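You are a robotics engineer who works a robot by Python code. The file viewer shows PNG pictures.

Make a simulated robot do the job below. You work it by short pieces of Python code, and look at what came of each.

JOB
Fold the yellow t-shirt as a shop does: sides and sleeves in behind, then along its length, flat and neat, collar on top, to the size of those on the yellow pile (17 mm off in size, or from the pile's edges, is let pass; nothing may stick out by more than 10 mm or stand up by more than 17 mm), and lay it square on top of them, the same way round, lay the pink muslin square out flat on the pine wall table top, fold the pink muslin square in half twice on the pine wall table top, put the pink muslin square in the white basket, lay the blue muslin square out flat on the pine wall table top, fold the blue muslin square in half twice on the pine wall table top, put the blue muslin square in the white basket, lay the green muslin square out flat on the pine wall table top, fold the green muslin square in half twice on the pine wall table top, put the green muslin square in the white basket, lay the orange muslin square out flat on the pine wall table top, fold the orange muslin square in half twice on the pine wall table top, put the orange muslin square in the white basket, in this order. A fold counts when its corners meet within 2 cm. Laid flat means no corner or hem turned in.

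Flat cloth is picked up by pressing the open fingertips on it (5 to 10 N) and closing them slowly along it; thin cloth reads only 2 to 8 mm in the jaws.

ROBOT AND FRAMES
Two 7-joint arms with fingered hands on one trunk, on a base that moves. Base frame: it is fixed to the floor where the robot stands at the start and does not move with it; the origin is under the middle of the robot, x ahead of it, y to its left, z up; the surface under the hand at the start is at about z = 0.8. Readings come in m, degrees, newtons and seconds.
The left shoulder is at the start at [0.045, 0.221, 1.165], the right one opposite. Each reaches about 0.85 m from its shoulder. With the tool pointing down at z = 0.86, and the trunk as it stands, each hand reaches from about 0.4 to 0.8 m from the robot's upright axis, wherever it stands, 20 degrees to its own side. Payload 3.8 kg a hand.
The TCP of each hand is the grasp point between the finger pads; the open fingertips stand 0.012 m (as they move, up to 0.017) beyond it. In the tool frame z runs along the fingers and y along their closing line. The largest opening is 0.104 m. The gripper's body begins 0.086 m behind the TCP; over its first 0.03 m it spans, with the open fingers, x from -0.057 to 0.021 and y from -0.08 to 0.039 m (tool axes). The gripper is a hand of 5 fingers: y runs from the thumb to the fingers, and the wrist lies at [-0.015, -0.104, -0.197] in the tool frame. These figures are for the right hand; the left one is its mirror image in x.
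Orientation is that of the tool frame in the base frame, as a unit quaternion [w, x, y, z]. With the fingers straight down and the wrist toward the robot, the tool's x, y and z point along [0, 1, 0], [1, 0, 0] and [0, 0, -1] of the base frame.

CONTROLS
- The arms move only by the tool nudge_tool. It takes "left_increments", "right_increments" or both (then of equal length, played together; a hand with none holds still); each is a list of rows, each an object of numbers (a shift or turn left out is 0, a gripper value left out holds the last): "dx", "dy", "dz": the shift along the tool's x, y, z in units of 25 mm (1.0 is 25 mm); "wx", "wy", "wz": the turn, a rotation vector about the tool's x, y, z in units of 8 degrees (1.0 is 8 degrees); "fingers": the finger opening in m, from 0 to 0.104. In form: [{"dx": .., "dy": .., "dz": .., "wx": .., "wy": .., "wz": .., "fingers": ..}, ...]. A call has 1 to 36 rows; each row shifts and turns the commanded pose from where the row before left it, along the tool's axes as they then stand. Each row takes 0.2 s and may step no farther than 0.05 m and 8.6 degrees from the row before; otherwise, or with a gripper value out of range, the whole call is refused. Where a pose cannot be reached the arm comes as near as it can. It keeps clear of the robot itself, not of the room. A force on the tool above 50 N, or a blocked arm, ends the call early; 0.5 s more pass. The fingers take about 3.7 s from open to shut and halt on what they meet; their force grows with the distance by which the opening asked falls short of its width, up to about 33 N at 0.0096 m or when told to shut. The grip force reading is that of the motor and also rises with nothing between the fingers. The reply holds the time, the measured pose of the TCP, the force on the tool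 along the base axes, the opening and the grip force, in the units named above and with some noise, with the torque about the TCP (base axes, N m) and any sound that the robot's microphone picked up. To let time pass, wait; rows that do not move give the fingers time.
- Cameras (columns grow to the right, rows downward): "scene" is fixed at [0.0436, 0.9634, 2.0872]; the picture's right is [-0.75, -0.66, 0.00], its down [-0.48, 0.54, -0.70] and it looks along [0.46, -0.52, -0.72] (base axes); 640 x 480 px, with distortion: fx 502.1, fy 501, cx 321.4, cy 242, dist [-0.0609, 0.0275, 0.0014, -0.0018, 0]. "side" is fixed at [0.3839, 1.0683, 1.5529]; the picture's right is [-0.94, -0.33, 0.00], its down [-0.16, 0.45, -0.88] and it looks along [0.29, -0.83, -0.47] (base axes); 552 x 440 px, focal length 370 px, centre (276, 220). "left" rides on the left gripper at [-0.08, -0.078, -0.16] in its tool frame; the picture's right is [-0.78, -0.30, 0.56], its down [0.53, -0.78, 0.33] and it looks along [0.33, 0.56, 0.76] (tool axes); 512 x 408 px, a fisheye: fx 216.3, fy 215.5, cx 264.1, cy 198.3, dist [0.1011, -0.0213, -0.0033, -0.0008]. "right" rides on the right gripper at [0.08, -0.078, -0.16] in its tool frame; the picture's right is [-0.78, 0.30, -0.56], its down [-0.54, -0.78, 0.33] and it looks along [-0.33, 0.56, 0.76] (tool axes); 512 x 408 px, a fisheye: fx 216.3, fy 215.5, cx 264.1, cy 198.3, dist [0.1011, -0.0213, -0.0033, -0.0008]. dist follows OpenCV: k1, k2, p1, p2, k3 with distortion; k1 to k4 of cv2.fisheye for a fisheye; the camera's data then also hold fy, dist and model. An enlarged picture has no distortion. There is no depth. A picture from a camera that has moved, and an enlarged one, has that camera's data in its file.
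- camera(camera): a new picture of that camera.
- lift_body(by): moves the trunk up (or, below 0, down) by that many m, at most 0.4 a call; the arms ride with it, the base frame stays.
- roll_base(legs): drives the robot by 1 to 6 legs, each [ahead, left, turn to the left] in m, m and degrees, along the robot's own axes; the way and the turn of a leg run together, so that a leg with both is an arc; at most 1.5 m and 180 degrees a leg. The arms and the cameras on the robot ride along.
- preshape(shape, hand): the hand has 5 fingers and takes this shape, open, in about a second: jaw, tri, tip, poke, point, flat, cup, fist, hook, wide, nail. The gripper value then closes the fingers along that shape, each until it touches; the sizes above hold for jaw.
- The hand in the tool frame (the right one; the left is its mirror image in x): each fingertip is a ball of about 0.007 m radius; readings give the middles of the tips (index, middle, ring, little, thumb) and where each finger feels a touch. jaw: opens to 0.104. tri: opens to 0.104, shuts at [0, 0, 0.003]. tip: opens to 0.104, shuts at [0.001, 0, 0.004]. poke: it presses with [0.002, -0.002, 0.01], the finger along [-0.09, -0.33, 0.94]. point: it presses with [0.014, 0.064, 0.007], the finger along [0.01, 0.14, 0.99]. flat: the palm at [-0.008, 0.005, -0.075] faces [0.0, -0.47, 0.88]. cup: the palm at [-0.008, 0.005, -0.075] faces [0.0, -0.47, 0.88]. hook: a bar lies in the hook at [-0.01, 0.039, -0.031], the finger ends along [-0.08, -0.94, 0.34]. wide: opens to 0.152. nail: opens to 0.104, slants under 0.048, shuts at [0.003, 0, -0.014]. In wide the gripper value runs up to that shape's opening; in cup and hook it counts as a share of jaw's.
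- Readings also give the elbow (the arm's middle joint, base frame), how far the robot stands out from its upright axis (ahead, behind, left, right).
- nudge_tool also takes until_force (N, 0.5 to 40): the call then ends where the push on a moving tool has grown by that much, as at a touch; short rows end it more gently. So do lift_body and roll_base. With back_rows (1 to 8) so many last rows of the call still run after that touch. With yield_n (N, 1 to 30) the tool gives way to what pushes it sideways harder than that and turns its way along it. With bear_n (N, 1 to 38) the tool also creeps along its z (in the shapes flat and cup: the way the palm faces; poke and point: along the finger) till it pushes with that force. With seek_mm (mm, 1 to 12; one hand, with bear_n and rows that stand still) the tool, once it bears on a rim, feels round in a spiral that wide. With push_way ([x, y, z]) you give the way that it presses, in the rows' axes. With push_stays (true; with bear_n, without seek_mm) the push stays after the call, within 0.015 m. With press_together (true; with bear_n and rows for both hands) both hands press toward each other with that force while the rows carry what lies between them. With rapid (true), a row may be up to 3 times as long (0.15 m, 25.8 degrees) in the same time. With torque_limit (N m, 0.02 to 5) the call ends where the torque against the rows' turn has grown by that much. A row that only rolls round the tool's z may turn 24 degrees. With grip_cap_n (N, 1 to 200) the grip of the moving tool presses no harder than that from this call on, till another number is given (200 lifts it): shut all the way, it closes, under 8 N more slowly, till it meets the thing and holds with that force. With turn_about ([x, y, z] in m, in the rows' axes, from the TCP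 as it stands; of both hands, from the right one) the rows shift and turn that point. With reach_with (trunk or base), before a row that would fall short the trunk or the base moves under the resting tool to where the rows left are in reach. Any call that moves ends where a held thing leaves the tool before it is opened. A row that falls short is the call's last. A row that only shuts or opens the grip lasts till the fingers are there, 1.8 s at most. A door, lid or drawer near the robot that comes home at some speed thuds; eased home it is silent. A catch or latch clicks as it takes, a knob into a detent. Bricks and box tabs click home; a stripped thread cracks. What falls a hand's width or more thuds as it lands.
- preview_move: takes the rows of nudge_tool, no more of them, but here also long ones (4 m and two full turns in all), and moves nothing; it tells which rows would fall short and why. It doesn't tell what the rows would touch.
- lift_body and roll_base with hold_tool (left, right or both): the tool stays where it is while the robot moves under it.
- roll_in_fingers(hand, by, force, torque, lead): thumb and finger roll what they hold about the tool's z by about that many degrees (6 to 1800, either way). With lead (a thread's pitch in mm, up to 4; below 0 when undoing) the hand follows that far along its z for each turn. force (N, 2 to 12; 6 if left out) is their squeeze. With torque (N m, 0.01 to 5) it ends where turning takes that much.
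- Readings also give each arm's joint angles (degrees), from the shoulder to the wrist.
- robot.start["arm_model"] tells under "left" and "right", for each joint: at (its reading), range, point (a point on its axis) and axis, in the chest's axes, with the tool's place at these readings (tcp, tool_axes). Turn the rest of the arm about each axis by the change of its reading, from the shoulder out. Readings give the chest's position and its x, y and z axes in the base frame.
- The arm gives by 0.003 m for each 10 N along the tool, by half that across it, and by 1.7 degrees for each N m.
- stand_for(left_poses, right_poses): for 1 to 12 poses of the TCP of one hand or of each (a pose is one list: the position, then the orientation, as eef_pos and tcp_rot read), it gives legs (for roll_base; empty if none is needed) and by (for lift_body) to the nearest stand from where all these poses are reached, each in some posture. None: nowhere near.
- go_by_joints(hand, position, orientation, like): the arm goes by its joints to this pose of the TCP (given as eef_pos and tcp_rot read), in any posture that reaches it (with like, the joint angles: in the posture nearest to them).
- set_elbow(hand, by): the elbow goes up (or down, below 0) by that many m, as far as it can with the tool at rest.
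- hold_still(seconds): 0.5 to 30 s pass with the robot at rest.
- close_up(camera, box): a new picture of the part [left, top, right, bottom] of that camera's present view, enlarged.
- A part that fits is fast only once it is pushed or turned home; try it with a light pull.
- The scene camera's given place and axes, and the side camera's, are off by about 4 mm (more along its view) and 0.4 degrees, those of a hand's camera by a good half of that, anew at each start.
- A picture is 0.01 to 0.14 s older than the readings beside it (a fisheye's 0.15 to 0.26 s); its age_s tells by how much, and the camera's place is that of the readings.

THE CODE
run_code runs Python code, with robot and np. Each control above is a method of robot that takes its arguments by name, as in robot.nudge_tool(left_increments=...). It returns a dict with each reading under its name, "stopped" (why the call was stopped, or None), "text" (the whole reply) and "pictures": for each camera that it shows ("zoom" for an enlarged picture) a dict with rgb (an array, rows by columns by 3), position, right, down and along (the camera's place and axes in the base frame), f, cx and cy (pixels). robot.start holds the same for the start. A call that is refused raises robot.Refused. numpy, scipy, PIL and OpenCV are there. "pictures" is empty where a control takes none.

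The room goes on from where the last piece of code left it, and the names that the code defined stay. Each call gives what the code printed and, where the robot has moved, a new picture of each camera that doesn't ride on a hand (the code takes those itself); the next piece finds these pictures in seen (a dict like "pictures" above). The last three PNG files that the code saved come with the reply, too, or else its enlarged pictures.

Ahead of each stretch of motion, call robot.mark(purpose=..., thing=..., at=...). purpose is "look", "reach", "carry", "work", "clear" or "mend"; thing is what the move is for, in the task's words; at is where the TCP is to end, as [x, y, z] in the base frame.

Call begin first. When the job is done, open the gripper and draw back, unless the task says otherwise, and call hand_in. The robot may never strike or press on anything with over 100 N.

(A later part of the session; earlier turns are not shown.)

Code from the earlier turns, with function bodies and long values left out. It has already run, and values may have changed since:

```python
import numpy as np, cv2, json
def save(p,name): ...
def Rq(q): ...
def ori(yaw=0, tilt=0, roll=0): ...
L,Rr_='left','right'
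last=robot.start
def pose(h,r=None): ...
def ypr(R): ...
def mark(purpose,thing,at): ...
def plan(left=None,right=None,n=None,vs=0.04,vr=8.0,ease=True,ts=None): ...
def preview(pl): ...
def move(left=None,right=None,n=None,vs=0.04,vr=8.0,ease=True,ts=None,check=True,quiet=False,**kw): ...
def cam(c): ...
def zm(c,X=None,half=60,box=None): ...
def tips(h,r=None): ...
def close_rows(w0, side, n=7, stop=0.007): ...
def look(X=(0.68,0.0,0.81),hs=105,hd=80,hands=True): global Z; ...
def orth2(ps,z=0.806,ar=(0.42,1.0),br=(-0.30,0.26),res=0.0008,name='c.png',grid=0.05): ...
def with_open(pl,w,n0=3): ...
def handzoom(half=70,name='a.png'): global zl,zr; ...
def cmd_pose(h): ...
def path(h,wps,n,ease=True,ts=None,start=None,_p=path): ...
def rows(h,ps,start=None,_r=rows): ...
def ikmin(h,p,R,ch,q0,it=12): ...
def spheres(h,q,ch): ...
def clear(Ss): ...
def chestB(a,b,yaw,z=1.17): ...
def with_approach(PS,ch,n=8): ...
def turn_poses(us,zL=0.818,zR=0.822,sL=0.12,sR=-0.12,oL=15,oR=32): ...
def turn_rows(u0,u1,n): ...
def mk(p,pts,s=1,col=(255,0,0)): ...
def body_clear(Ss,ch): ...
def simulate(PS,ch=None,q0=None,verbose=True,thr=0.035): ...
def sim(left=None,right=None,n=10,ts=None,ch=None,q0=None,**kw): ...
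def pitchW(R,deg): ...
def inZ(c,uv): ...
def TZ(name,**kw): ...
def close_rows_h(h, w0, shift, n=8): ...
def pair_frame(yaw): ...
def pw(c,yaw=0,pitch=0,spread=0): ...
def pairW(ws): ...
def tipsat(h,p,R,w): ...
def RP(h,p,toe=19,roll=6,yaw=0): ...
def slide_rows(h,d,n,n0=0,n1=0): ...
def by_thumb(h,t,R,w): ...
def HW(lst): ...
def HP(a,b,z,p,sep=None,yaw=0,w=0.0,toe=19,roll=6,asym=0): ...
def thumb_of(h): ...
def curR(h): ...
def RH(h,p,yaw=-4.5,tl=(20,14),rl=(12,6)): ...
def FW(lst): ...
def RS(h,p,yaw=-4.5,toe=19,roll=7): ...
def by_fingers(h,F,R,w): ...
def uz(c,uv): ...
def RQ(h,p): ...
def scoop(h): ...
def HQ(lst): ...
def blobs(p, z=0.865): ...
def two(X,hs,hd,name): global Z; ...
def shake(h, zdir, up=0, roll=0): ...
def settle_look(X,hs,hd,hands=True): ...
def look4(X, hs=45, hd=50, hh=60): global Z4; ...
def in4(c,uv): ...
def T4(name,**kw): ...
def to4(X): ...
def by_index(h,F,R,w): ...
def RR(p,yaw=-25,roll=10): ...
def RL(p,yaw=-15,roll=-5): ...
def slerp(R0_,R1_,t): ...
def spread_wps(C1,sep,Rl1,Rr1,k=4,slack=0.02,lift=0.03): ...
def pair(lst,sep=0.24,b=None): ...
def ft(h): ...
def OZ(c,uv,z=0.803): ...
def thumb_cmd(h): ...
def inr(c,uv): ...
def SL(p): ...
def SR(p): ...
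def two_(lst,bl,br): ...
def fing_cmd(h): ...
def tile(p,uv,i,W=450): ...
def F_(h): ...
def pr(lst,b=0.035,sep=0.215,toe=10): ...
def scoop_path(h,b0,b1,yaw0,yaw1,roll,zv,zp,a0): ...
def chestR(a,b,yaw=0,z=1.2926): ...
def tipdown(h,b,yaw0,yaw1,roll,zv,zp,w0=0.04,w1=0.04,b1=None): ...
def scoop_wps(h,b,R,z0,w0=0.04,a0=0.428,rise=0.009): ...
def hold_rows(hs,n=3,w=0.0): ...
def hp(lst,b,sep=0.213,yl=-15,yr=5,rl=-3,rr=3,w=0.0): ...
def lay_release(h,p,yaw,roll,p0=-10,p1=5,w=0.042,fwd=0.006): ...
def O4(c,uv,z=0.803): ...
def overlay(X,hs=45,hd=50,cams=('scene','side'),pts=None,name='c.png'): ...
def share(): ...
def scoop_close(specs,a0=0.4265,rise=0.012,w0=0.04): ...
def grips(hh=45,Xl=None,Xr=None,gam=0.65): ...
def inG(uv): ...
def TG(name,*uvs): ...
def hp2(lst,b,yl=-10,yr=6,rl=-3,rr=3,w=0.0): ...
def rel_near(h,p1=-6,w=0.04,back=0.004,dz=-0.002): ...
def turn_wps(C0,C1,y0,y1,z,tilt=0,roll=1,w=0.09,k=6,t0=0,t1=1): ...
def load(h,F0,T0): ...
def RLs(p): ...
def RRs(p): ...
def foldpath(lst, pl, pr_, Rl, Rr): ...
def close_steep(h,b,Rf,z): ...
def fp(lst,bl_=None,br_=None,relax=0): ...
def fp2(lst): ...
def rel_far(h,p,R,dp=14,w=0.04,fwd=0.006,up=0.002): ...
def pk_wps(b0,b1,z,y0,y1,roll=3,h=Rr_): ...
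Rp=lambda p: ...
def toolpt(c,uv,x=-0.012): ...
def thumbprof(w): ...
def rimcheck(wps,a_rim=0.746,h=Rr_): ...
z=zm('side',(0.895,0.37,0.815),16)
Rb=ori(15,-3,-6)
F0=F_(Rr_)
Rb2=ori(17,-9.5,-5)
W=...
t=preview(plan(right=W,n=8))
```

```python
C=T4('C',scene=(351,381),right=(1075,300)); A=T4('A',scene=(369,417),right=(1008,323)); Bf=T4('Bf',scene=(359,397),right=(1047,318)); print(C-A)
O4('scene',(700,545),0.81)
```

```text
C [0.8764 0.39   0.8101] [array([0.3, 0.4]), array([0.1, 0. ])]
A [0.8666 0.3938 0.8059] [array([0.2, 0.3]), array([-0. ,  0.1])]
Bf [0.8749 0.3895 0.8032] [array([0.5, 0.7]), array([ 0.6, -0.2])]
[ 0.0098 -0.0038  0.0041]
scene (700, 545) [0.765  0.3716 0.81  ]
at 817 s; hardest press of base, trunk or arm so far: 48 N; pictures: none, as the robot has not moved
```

```python
W=[by_index(Rr_,(0.8785,0.378,0.8112),ori(17,-10,-5),0.10)]
rimcheck(W)
mark('mend','pink muslin square',W[-1][0])
r=move(right=W,n=5,quiet=True); print(F_(Rr_)-F0)
look4((0.86,0.37,0.815),hs=35,hd=35,hh=60)
W=[by_index(Rr_,(0.882,0.378,0.822),ori(17,-7,-5),0.10),by_index(Rr_,(0.887,0.375,0.845),ori(16,0,-4),0.10)]
rimcheck(W)
save(np.hstack([cv2.resize(Z4['scene']['rgb'],(800,600)),cv2.resize(Z4['right']['rgb'],(753,600))]),'c.png')
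mark('clear','pink muslin square',W[-1][0])
r=move(right=W,n=5)
look4((0.86,0.37,0.815),hs=30,hd=30,hh=45)
```

```text
[0.827 0.357 0.826] p-10 rim 0.016 shelf 0.024 pile 0.067
[ 0.3 -0.2  1.6]
[0.83  0.357 0.833] p-7 rim 0.018 shelf 0.020 pile 0.069
[0.834 0.354 0.849] p-0 rim 0.020 shelf 0.016 pile 0.071
t 820.2 base [0.194 0.417] 0.65 chest z 1.279
  left [0.6062 0.5941 0.9295] ytr [-37.2  25.2   0.1] w 0.0626 g 0.1 F [-0.2 -0.2  0.5] E [0.25 0.92 1.2 ] sw93 [ 24  77 -59 123   2 -11  60]
  right [0.8341 0.3542 0.8494] ytr [16.1 -0.4 -4. ] w 0.099 g 0.1 F [-0.2  0.5 -0.1] E [0.44 0.18 1.1 ] sw41 [ 50   8 -47  52  23 -51  18]
at 820 s; hardest press of base, trunk or arm so far: 48 N; pictures: scene, side, c.png, a.png, b.png
```

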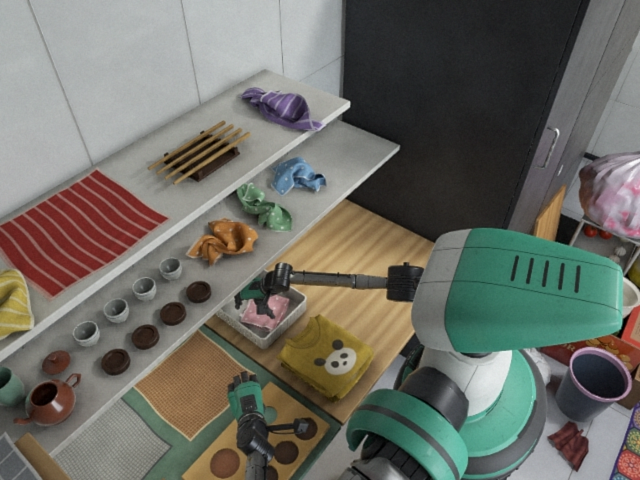

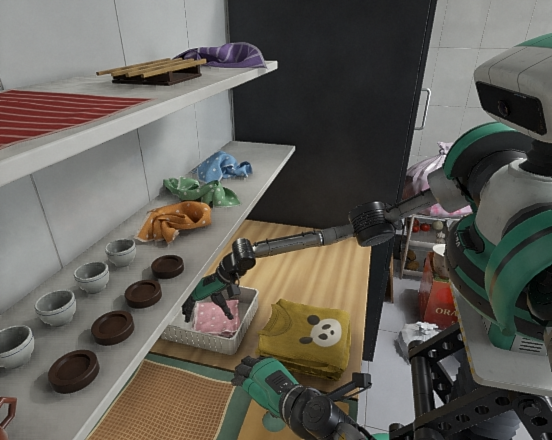

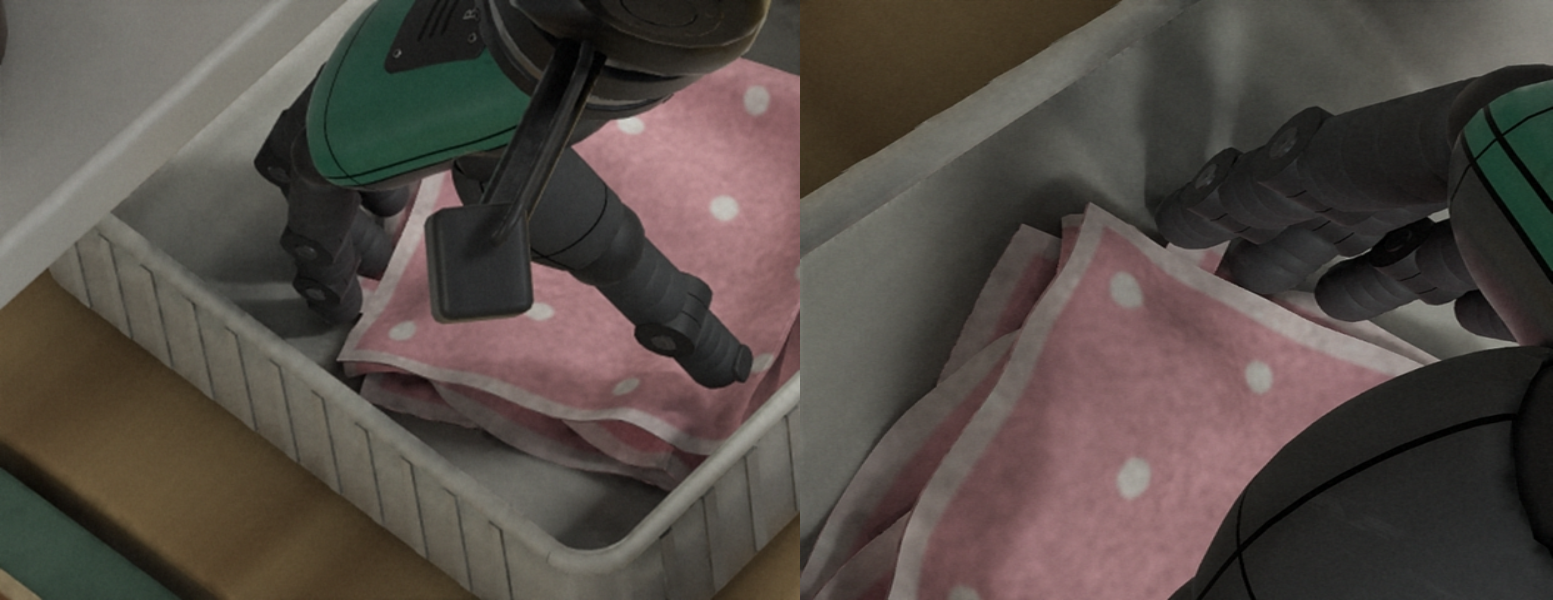

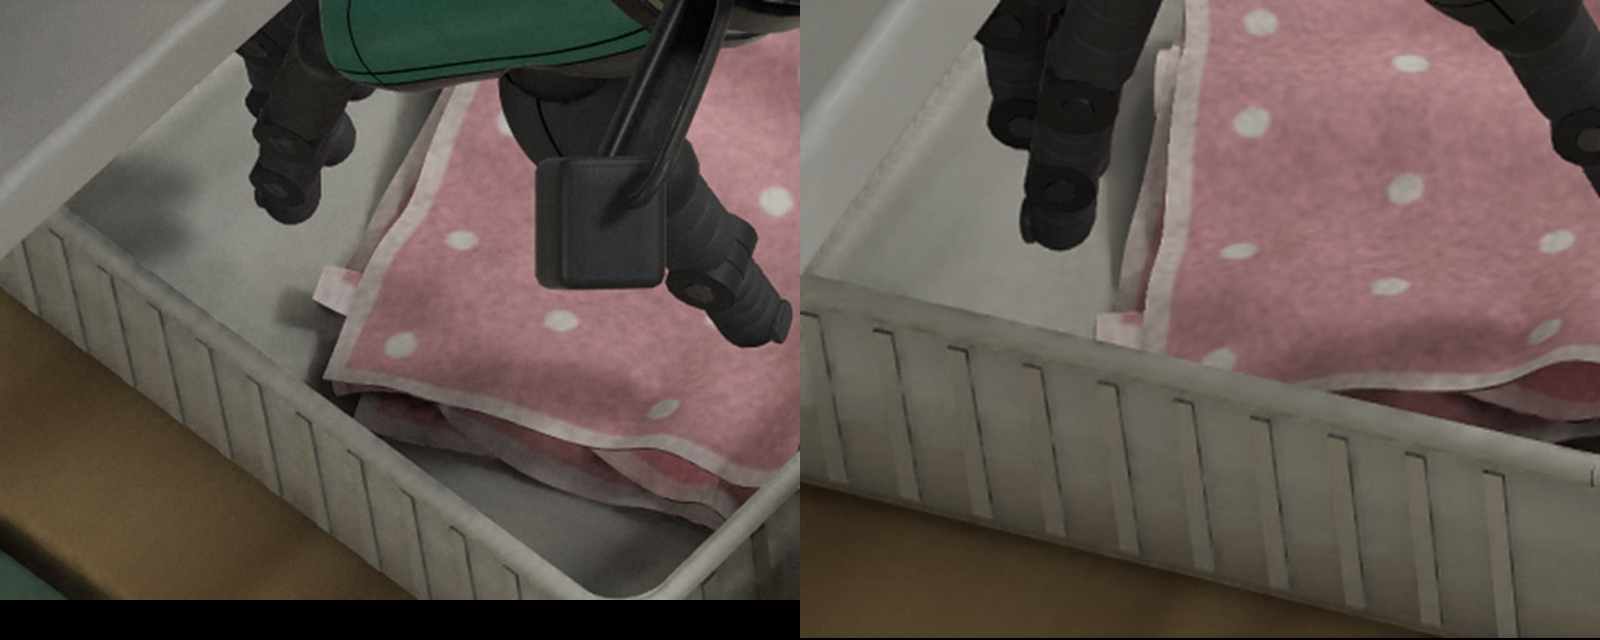

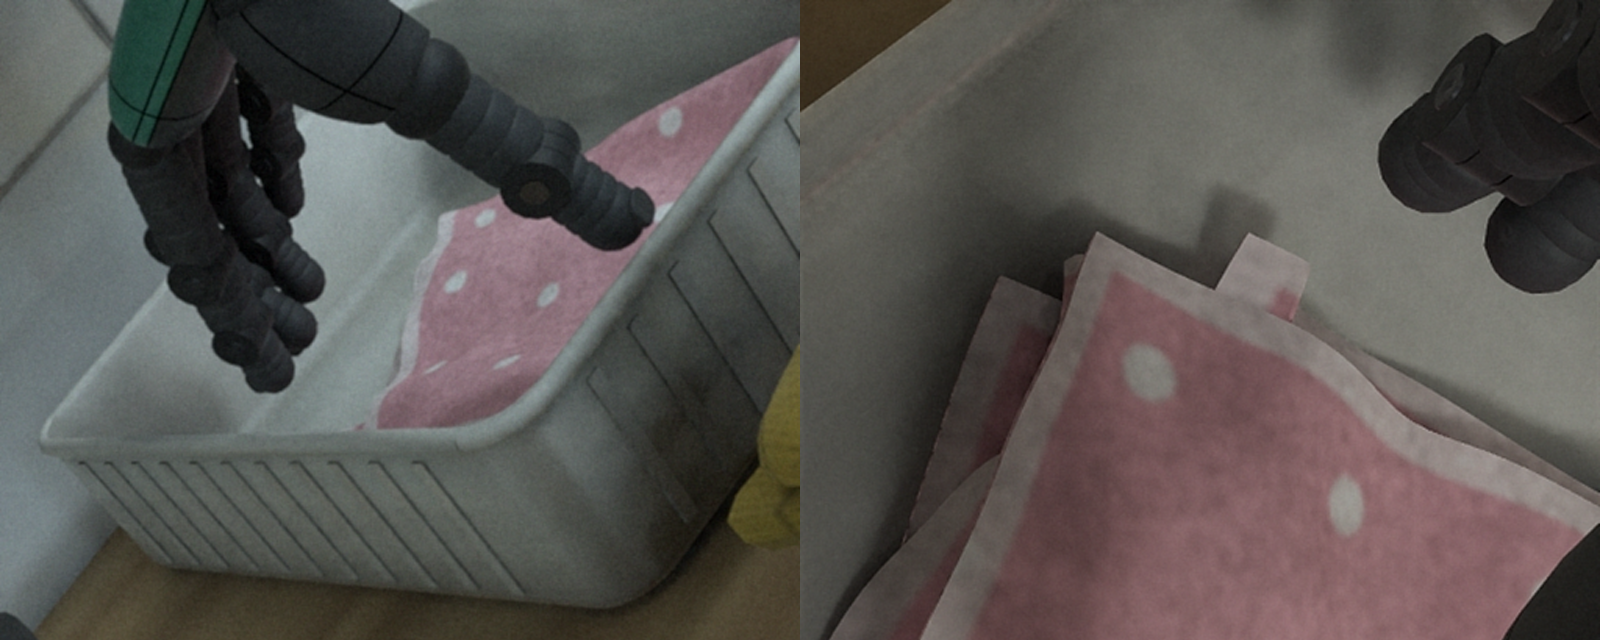

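```python
C=T4('C',scene=(324,380),right=(1098,232)); D=T4('D',scene=(313,300),right=(1249,233),side=(1094,341)); D2=T4('D2',scene=(324,264),right=(1310,262),side=(1097,313)); A=O4('right',(1000,277),0.806); Bf=T4('Bf',scene=(336,394),right=(1065,259))
print(D-A,np.linalg.norm(D-A),D-C,np.linalg.norm(D-C),np.linalg.norm(C-A))
O4('right',(1295,322),0.808);O4('right',(1450,400),0.808);O4('right',(1590,490),0.808);O4('right',(1330,345),0.82);O4('right',(1400,425),0.812)
z=zm('right',(0.83,0.33,0.81),120); save(orth2([z],0.812,(0.74,0.95),(0.22,0.43),0.0003,grid=0.02),'c.png')
```

```text
C [0.8656 0.3943 0.81  ] [array([-0.4, -1.1]), array([-2. ,  1.1])]
D [0.8802 0.3814 0.8158] [array([ 0.6, -2.7]), array([-0. , -1.8]), array([2. , 2.6])]
D2 [0.8849 0.3726 0.8151] [array([ 1.4, -0.1]), array([-1.5, -0.2]), array([-0.7, -0.5])]
right (1000, 277) [0.8535 0.3981 0.806 ]
Bf [0.8621 0.3942 0.8064] [array([0.4, 0.5]), array([0.3, 0. ])]
[ 0.0267 -0.0166  0.0098] 0.032935063674656484 [ 0.0146 -0.0129  0.0058] 0.0203411161774323 0.013234661496967585
right (1295, 322) [0.8823 0.3666 0.808 ]
right (1450, 400) [0.8945 0.3418 0.808 ]
right (1590, 490) [0.9042 0.3153 0.808 ]
right (1330, 345) [0.875  0.3643 0.82  ]
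right (1400, 425) [0.8816 0.347  0.812 ]
Traceback (most recent call last):
  File "code341", line 4, in <module>
    z=zm('right',(0.83,0.33,0.81),120); save(orth2([z],0.812,(0.74,0.95),(0.22,0.43),0.0003,grid=0.02),'c.png')
                                        ~~~~^^^^^^^^^^^^^^^^^^^^^^^^^^^^^^^^^^^^^^^^^^^^^^^^^^^^^^^^^^^^^^^^^^^
  File "code1", line 9, in save
    Image.fromarray(p['rgb'] if isinstance(p,dict) else p).save(name)
    ~~~~~~~~~~~~~~~^^^^^^^^^^^^^^^^^^^^^^^^^^^^^^^^^^^^^^^
AttributeError: 'NoneType' object has no attribute '__array_interface__'
at 820 s; hardest press of base, trunk or arm so far: 48 N; pictures: c.png
```

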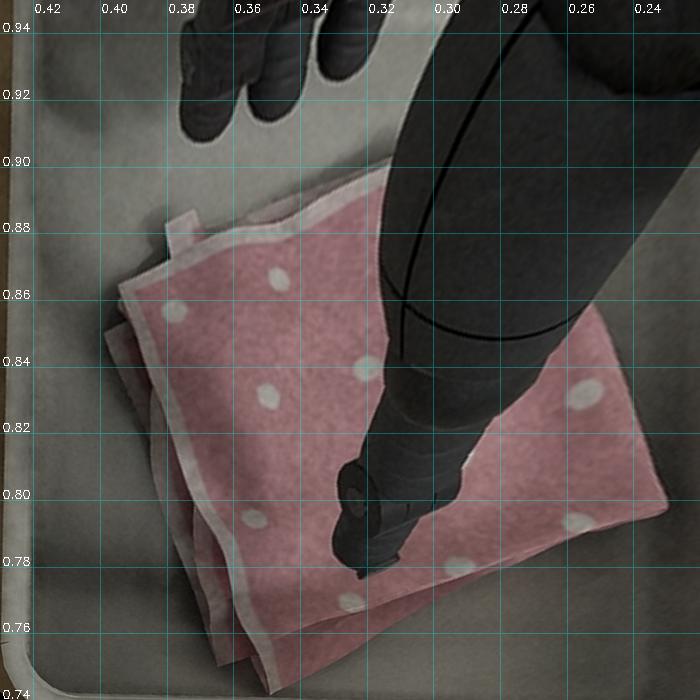

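```python
def thumb_index(Tt,I,roll=-6,h=Rr_):
    # pose with thumb ball at Tt and index ball at I
    from scipy.optimize import least_squares
    s=1 if h==Rr_ else -1
    def f(x):
        R=ori(x[0],x[1],roll); w=x[2]/1000
        return (R@np.array([s*0.006,0.015+w,0.002])-(np.array(I)-np.array(Tt)))*1000
    x=least_squares(f,[20,0,80]).x
    return by_index(h,I,ori(x[0],x[1],roll),x[2]/1000)
Tt=np.array([0.800,0.316,0.8160])
W=[thumb_index(Tt+[0,0.005,0.03],(0.893,0.362,0.843)),thumb_index(Tt+[0,0,0.012],(0.8935,0.354,0.827)),thumb_index(Tt,(0.8925,0.3545,0.8120))]
S=[thumb_index(Tt,(0.8855,0.370,0.8119)),thumb_index(Tt,(0.878,0.3855,0.8119))]
for p_,R_,w_ in W+S: print(ypr(R_).round(1),round(w_,4))
rimcheck(W+S); e=sim(right=W+S,n=14); t=preview(plan(right=W+S,n=14)); print(t[:200])
if 'every row is in reach' in t:
    mark('mend','pink muslin square',W[-1][0]); F0=F_(Rr_)
    r=move(right=W,n=8); print(F_(Rr_)-F0)
    look4((0.87,0.365,0.815),hs=30,hd=30,hh=45)
```

```text
[20.6 -0.2 -6. ] 0.0865
[18.8  0.9 -6. ] 0.0857
[19.4 -0.8 -6. ] 0.0851
[29.1 -0.8 -6. ] 0.086
[38.6 -0.8 -6. ] 0.0894
[0.848 0.339 0.848] p-0 rim 0.041 shelf 0.016 pile 0.091
[0.848 0.333 0.831] p1 rim 0.039 shelf 0.035 pile 0.084
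[0.848 0.333 0.817] p-1 rim 0.040 shelf 0.046 pile 0.079
[0.845 0.341 0.817] p-1 rim 0.041 shelf 0.046 pile 0.078
[0.841 0.349 0.817] p-1 rim 0.042 shelf 0.046 pile 0.078
err {'right': 0.0001} arm-arm (0.189, 'knuck', 'cam', 0) {('right', 'shelf'): (0.017, 'wrist', 0), ('right', 'basket'): (-0.016, 'knuck', 5)}
   right [ 54.   4. -45.  33.  47. -41. -25.] sw41 E [0.46 0.2  1.11]
every row is in reach
t 822.1 base [0.194 0.417] 0.65 chest z 1.279
  left [0.6063 0.5941 0.9294] ytr [-37.2  25.2   0.1] w 0.0626 g 0.2 F [-0.3 -0.2  0.5] E [0.25 0.92 1.2 ] sw93 [ 24  77 -59 123   2 -11  60]
  right [0.8482 0.3325 0.8174] ytr [19.2 -0.5 -6.1] w 0.0851 g 0.1 F [0.3 0.4 0.2] E [0.45 0.19 1.11] sw42 [ 52   5 -47  38  27 -42   8]
[ 0.5 -0.1  0.3]
at 822 s; hardest press of base, trunk or arm so far: 48 N; pictures: scene, side, a.png, b.png
```

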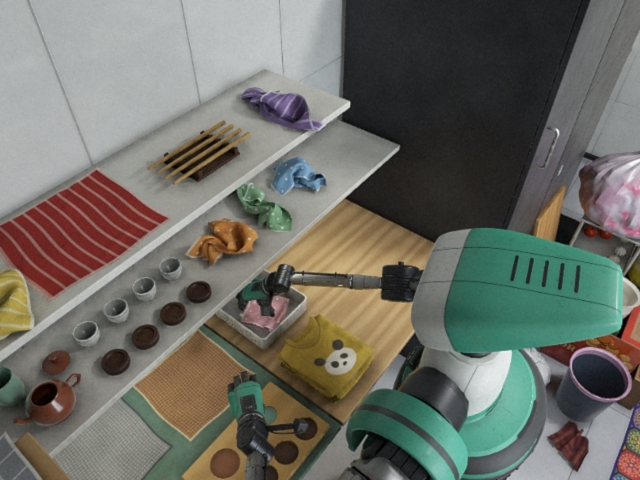

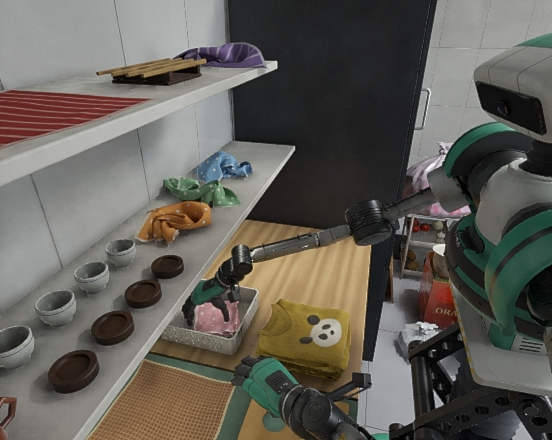

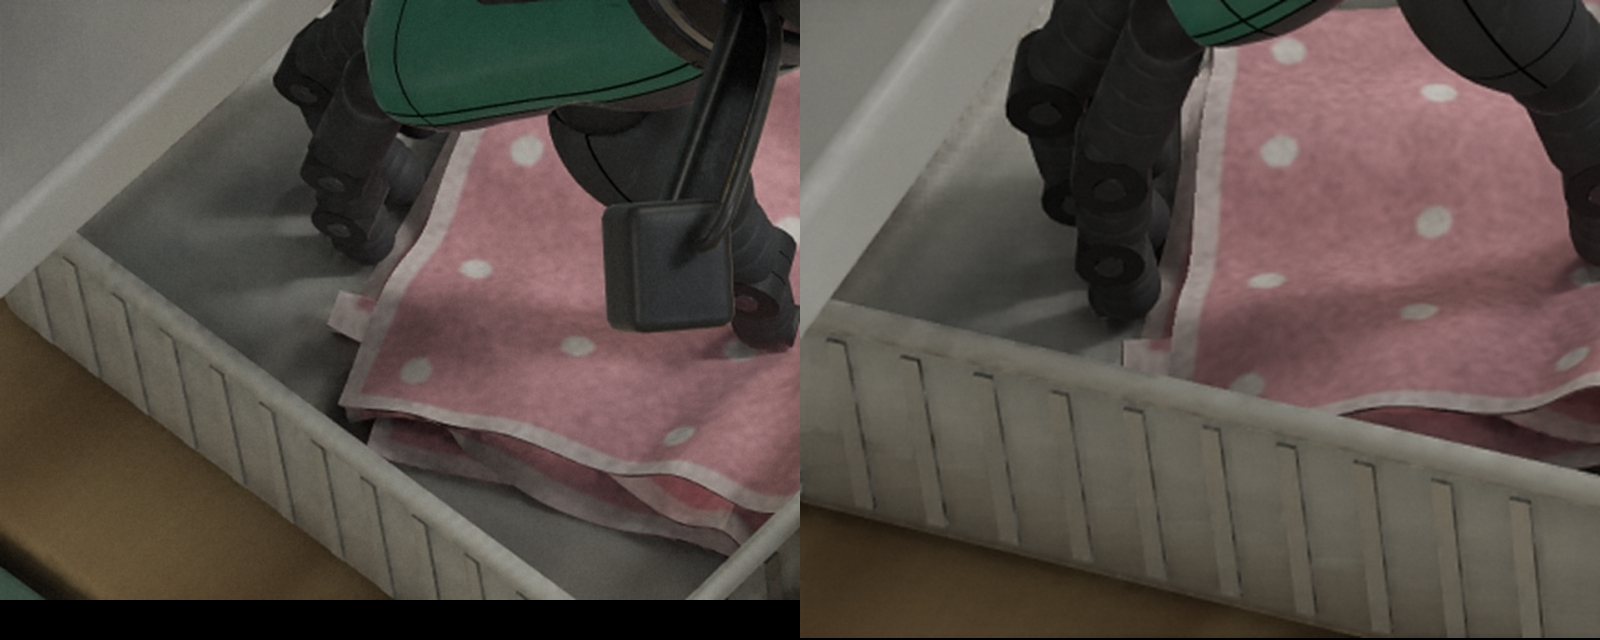

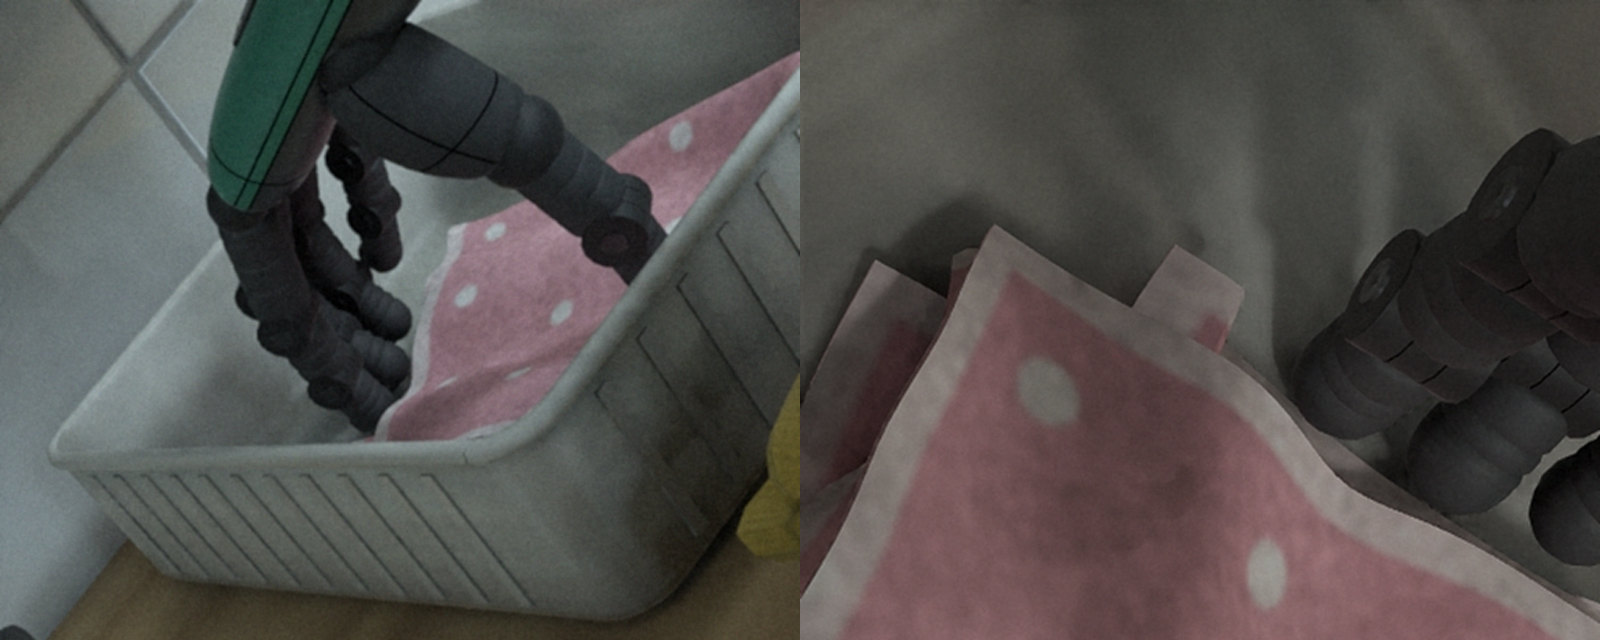

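```python
Tt=np.array([0.800,0.316,0.8128])
S=[thumb_index(Tt,(0.8895,0.3565,0.8117)),thumb_index(Tt,(0.8835,0.369,0.8115)),thumb_index(Tt,(0.8765,0.3835,0.8115))]
mark('mend','pink muslin square',S[-1][0])
r=move(right=S,n=9,ts=[0.2,0.6,1],ease=False); print(F_(Rr_)-F0)
look4((0.87,0.375,0.815),hs=30,hd=30,hh=45)
```

```text
t 824.6 base [0.194 0.417] 0.65 chest z 1.279
  left [0.6057 0.5943 0.9297] ytr [-37.1  25.2   0.2] w 0.0626 g 0.1 F [-0.2 -0.1  0.4] E [0.25 0.92 1.2 ] sw93 [ 24  77 -59 123   2 -11  60]
  right [0.8399 0.3476 0.8172] ytr [38.1  0.5 -6. ] w 0.0864 g 3.3 F [-1.  -0.2  4.7] E [0.45 0.19 1.11] sw41 [ 52   6 -45  36  46 -40 -24]
[-0.8 -0.8  4.8]
at 825 s; hardest press of base, trunk or arm so far: 48 N; pictures: scene, side, a.png, b.png
```

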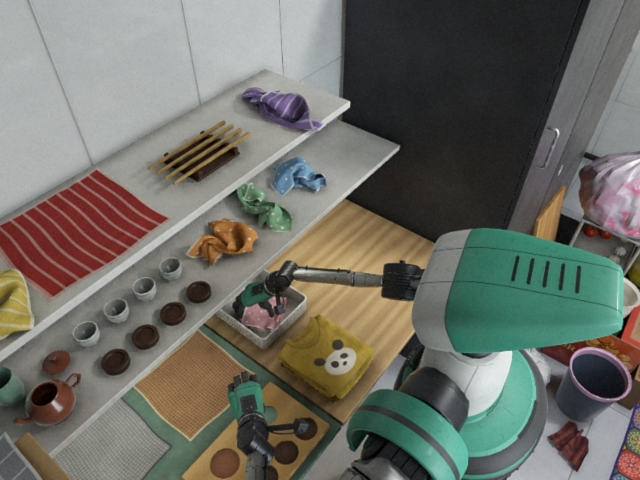

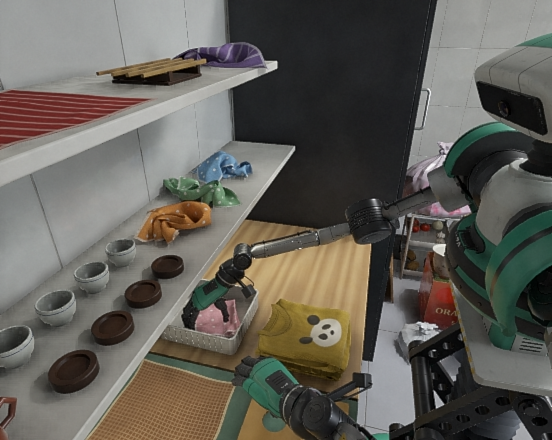

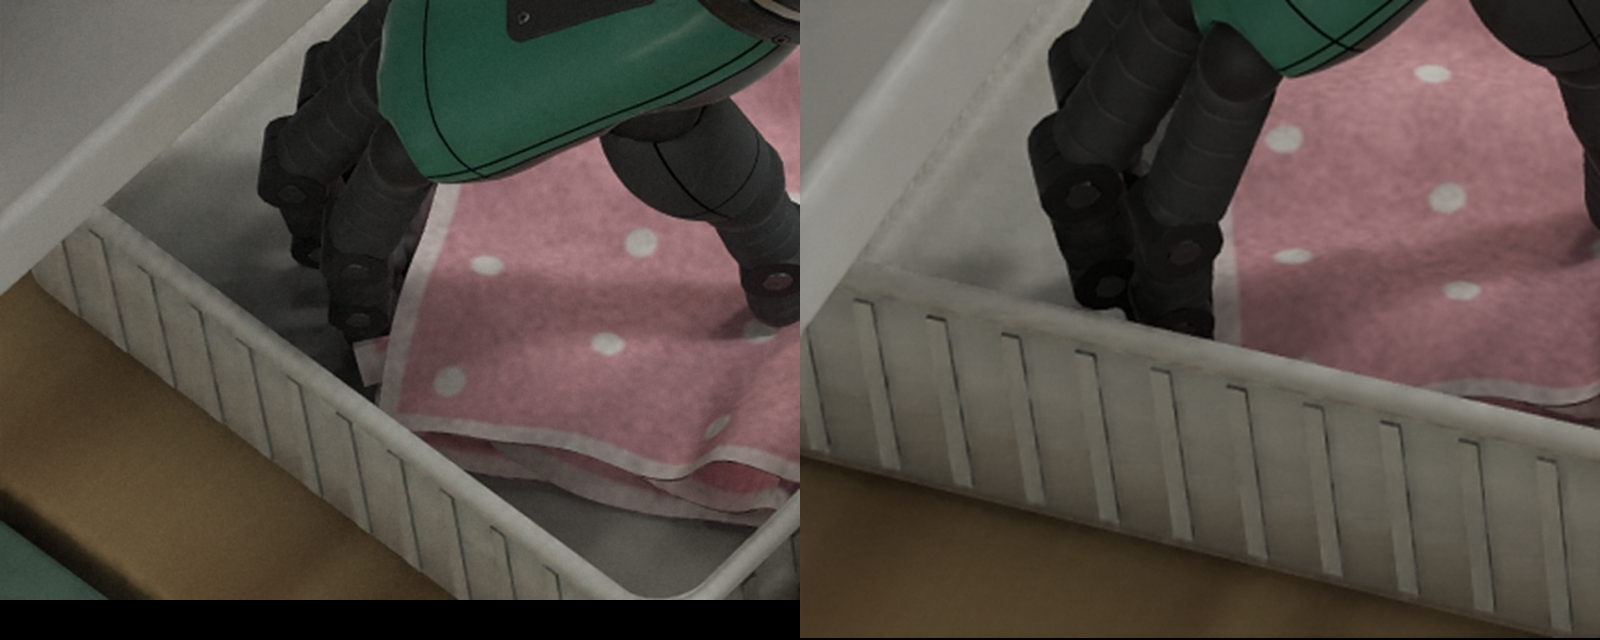

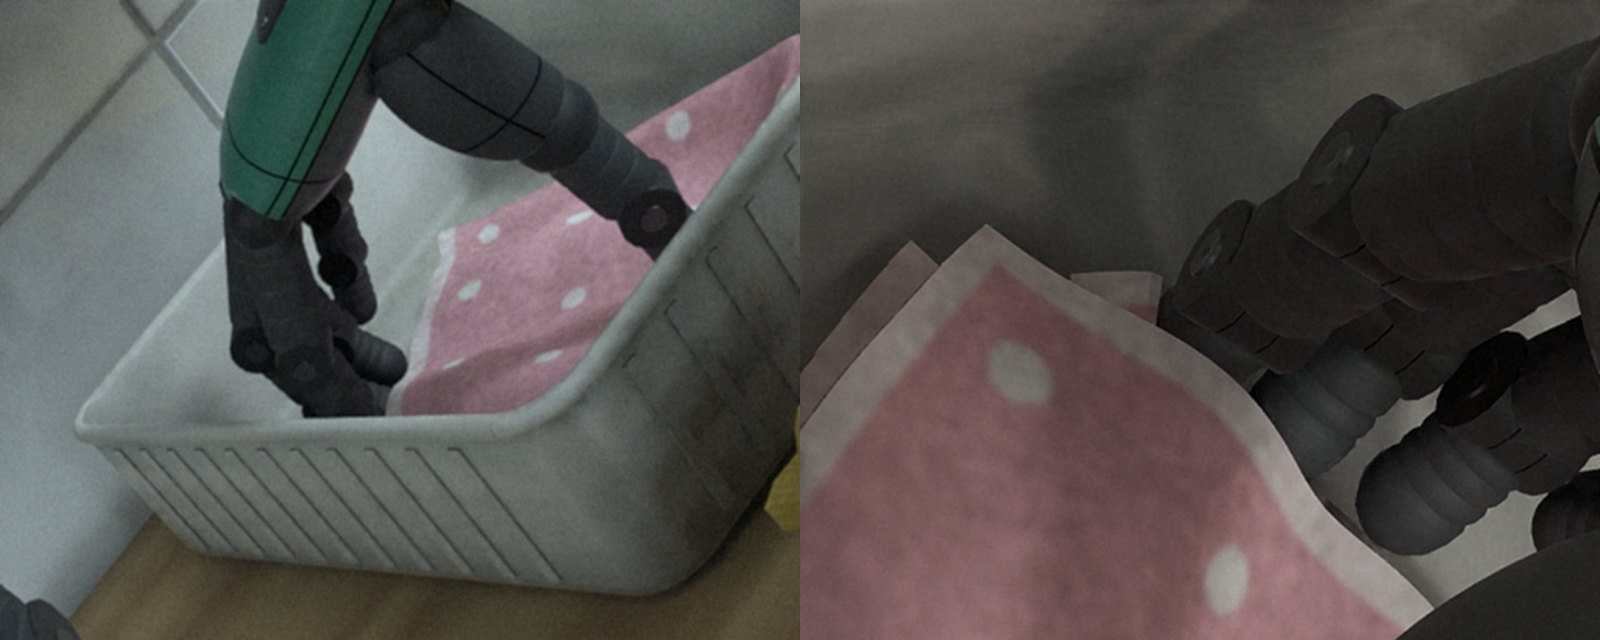

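```python
C=O4('right',(987,225),0.811); A=O4('right',(912,240),0.806); D=T4('D',scene=(363,386),right=(1071,274)); D2=T4('D2',scene=(353,343),right=(1162,275))
print(D-A,np.linalg.norm(D-A),np.linalg.norm(D-C)); p,R=pose(Rr_); print((np.array(last['right_fingertips'])@R.T+p).round(4))
orth2([zm('right',(0.83,0.33,0.81),120)],0.812,(0.74,0.95),(0.22,0.43),0.0003,grid=0.02)
```

```text
right (987, 225) [0.8531 0.402  0.811 ]
right (912, 240) [0.8465 0.4034 0.806 ]
D [0.8658 0.3946 0.807 ] [array([0.3, 0.4]), array([0. , 0.1])]
D2 [0.8719 0.3905 0.8146] [array([ 0.2, -0.2]), array([-0.9,  0. ])]
[ 0.0193 -0.0088  0.001 ] 0.02123498732425992 0.015209189168414313
[[0.8721 0.3805 0.8121]
 [0.8847 0.367  0.8151]
 [0.8901 0.3535 0.82  ]
 [0.9001 0.3434 0.835 ]
 [0.8024 0.3173 0.8125]]
at 825 s; hardest press of base, trunk or arm so far: 48 N; pictures: c.png
```

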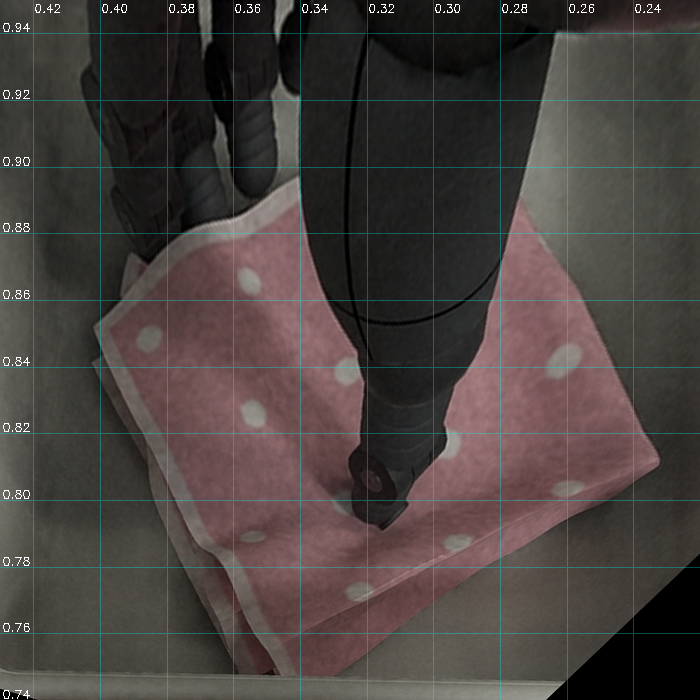

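```python
Tt=np.array([0.800,0.316,0.8135])
S=[thumb_index(Tt,(0.8680,0.3965,0.8112),roll=-4)]
print(ypr(S[0][1]),S[0][2])
mark('mend','pink muslin square',S[-1][0])
r=move(right=S,n=6); print(F_(Rr_)-F0)
look4((0.86,0.385,0.815),hs=30,hd=30,hh=40)
```

```text
[46.627   0.0621 -4.    ] 0.09021188145822295
t 826.3 base [0.194 0.417] 0.65 chest z 1.279
  left [0.6062 0.5942 0.9295] ytr [-37.1  25.2   0.2] w 0.0626 g 0.0 F [-0.2 -0.2  0.5] E [0.25 0.92 1.2 ] sw93 [ 24  77 -59 123   2 -11  60]
  right [0.8363 0.3547 0.8158] ytr [46.6 -0.  -3.8] w 0.0917 g 0.1 F [0.  0.3 1.3] E [0.46 0.21 1.12] sw38 [ 56   2 -41  26  57 -43 -44]
[ 0.2 -0.2  1.4]
at 826 s; hardest press of base, trunk or arm so far: 48 N; pictures: scene, side, a.png, b.png
```

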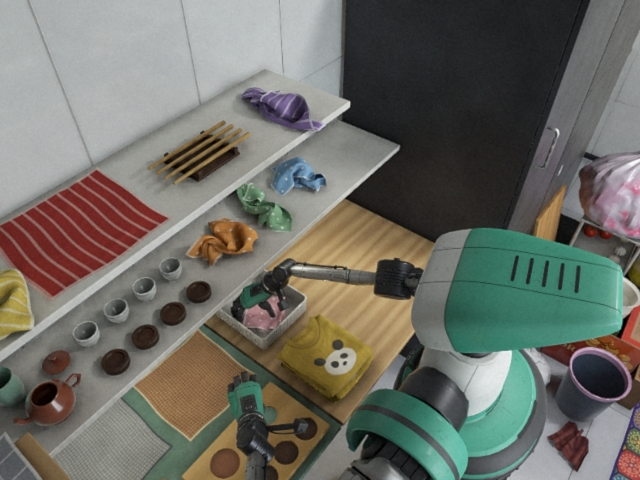

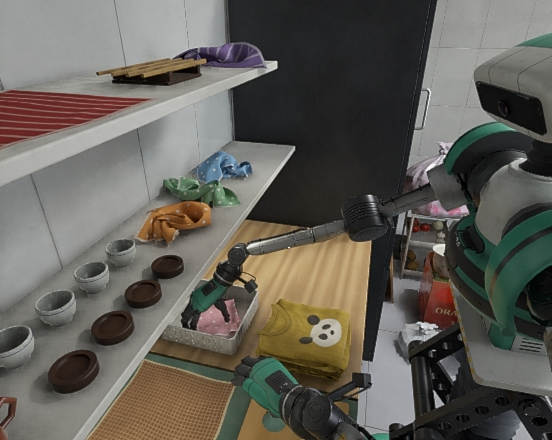

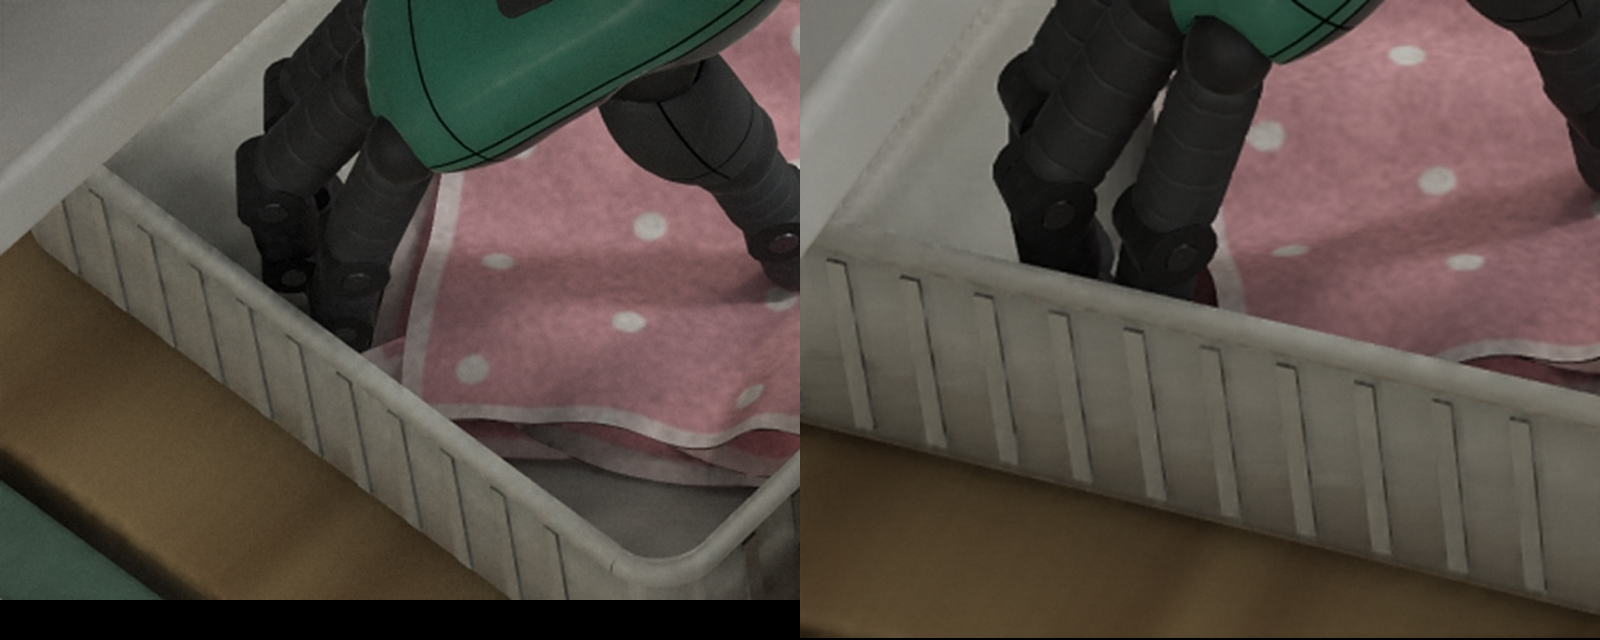

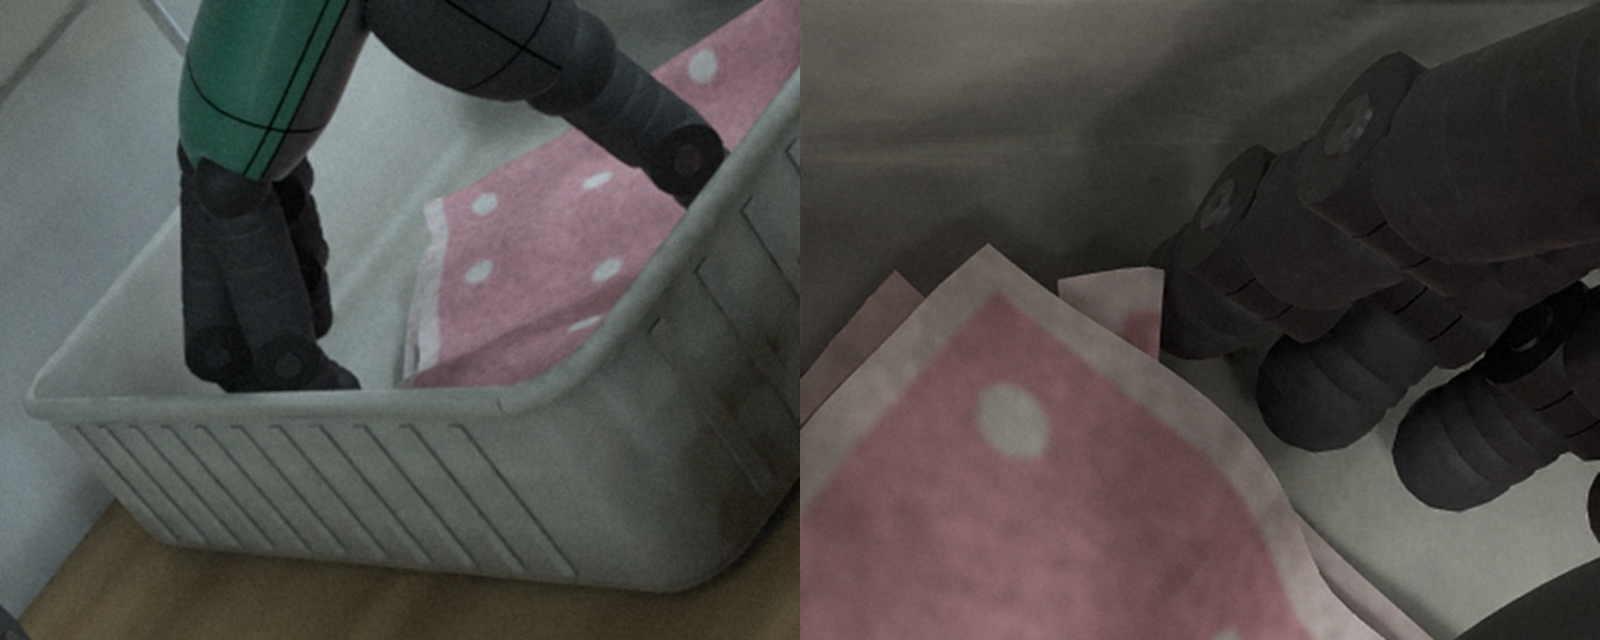

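```python
W=[((0.835,0.350,0.838),ori(43,0,-4),0.088),((0.832,0.335,0.846),ori(24,0,-2),0.08),((0.829,0.321,0.843),ori(2,1,0),0.072),((0.828,0.319,0.832),ori(-5,1.2,0),0.07)]
W=[(np.array(p),R,w) for p,R,w in W]
rimcheck(W); e=sim(right=W,n=12)
mark('mend','pink muslin square',W[-1][0])
r=move(right=W,n=12)
look4((0.83,0.32,0.815),hs=45,hd=45,hh=110)
orth2([zm('right',(0.83,0.33,0.81),125)],0.812,(0.73,0.95),(0.21,0.43),0.0003,grid=0.02)
```

```text
[0.835 0.35  0.838] p-0 rim 0.040 shelf 0.026 pile 0.090
[0.832 0.335 0.846] p-0 rim 0.029 shelf 0.019 pile 0.079
[0.829 0.321 0.843] p1 rim 0.023 shelf 0.028 pile 0.073
[0.828 0.319 0.832] p1 rim 0.022 shelf 0.040 pile 0.072
err {'right': 0} arm-arm (0.199, 'knuck', 'cam', 11) {('right', 'shelf'): (0.021, 'wrist', 3), ('right', 'basket'): (-0.003, 'knuck', 11)}
   right [ 44.   9. -43.  56.   8. -55.  42.] sw37 E [0.43 0.17 1.08]
t 829.2 base [0.194 0.417] 0.65 chest z 1.279
  left [0.6064 0.594  0.9294] ytr [-37.2  25.2   0.1] w 0.0626 g 0.1 F [-0.3 -0.1  0.4] E [0.25 0.92 1.2 ] sw93 [ 24  77 -59 123   2 -11  60]
  right [0.8279 0.3192 0.8318] ytr [-4.7  1.3  0.3] w 0.0689 g 0.0 F [0.  0.4 0. ] E [0.43 0.17 1.08] sw39 [ 44  10 -44  56  10 -55  43]
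at 829 s; hardest press of base, trunk or arm so far: 48 N; pictures: scene, side, a.png, b.png, c.png
```

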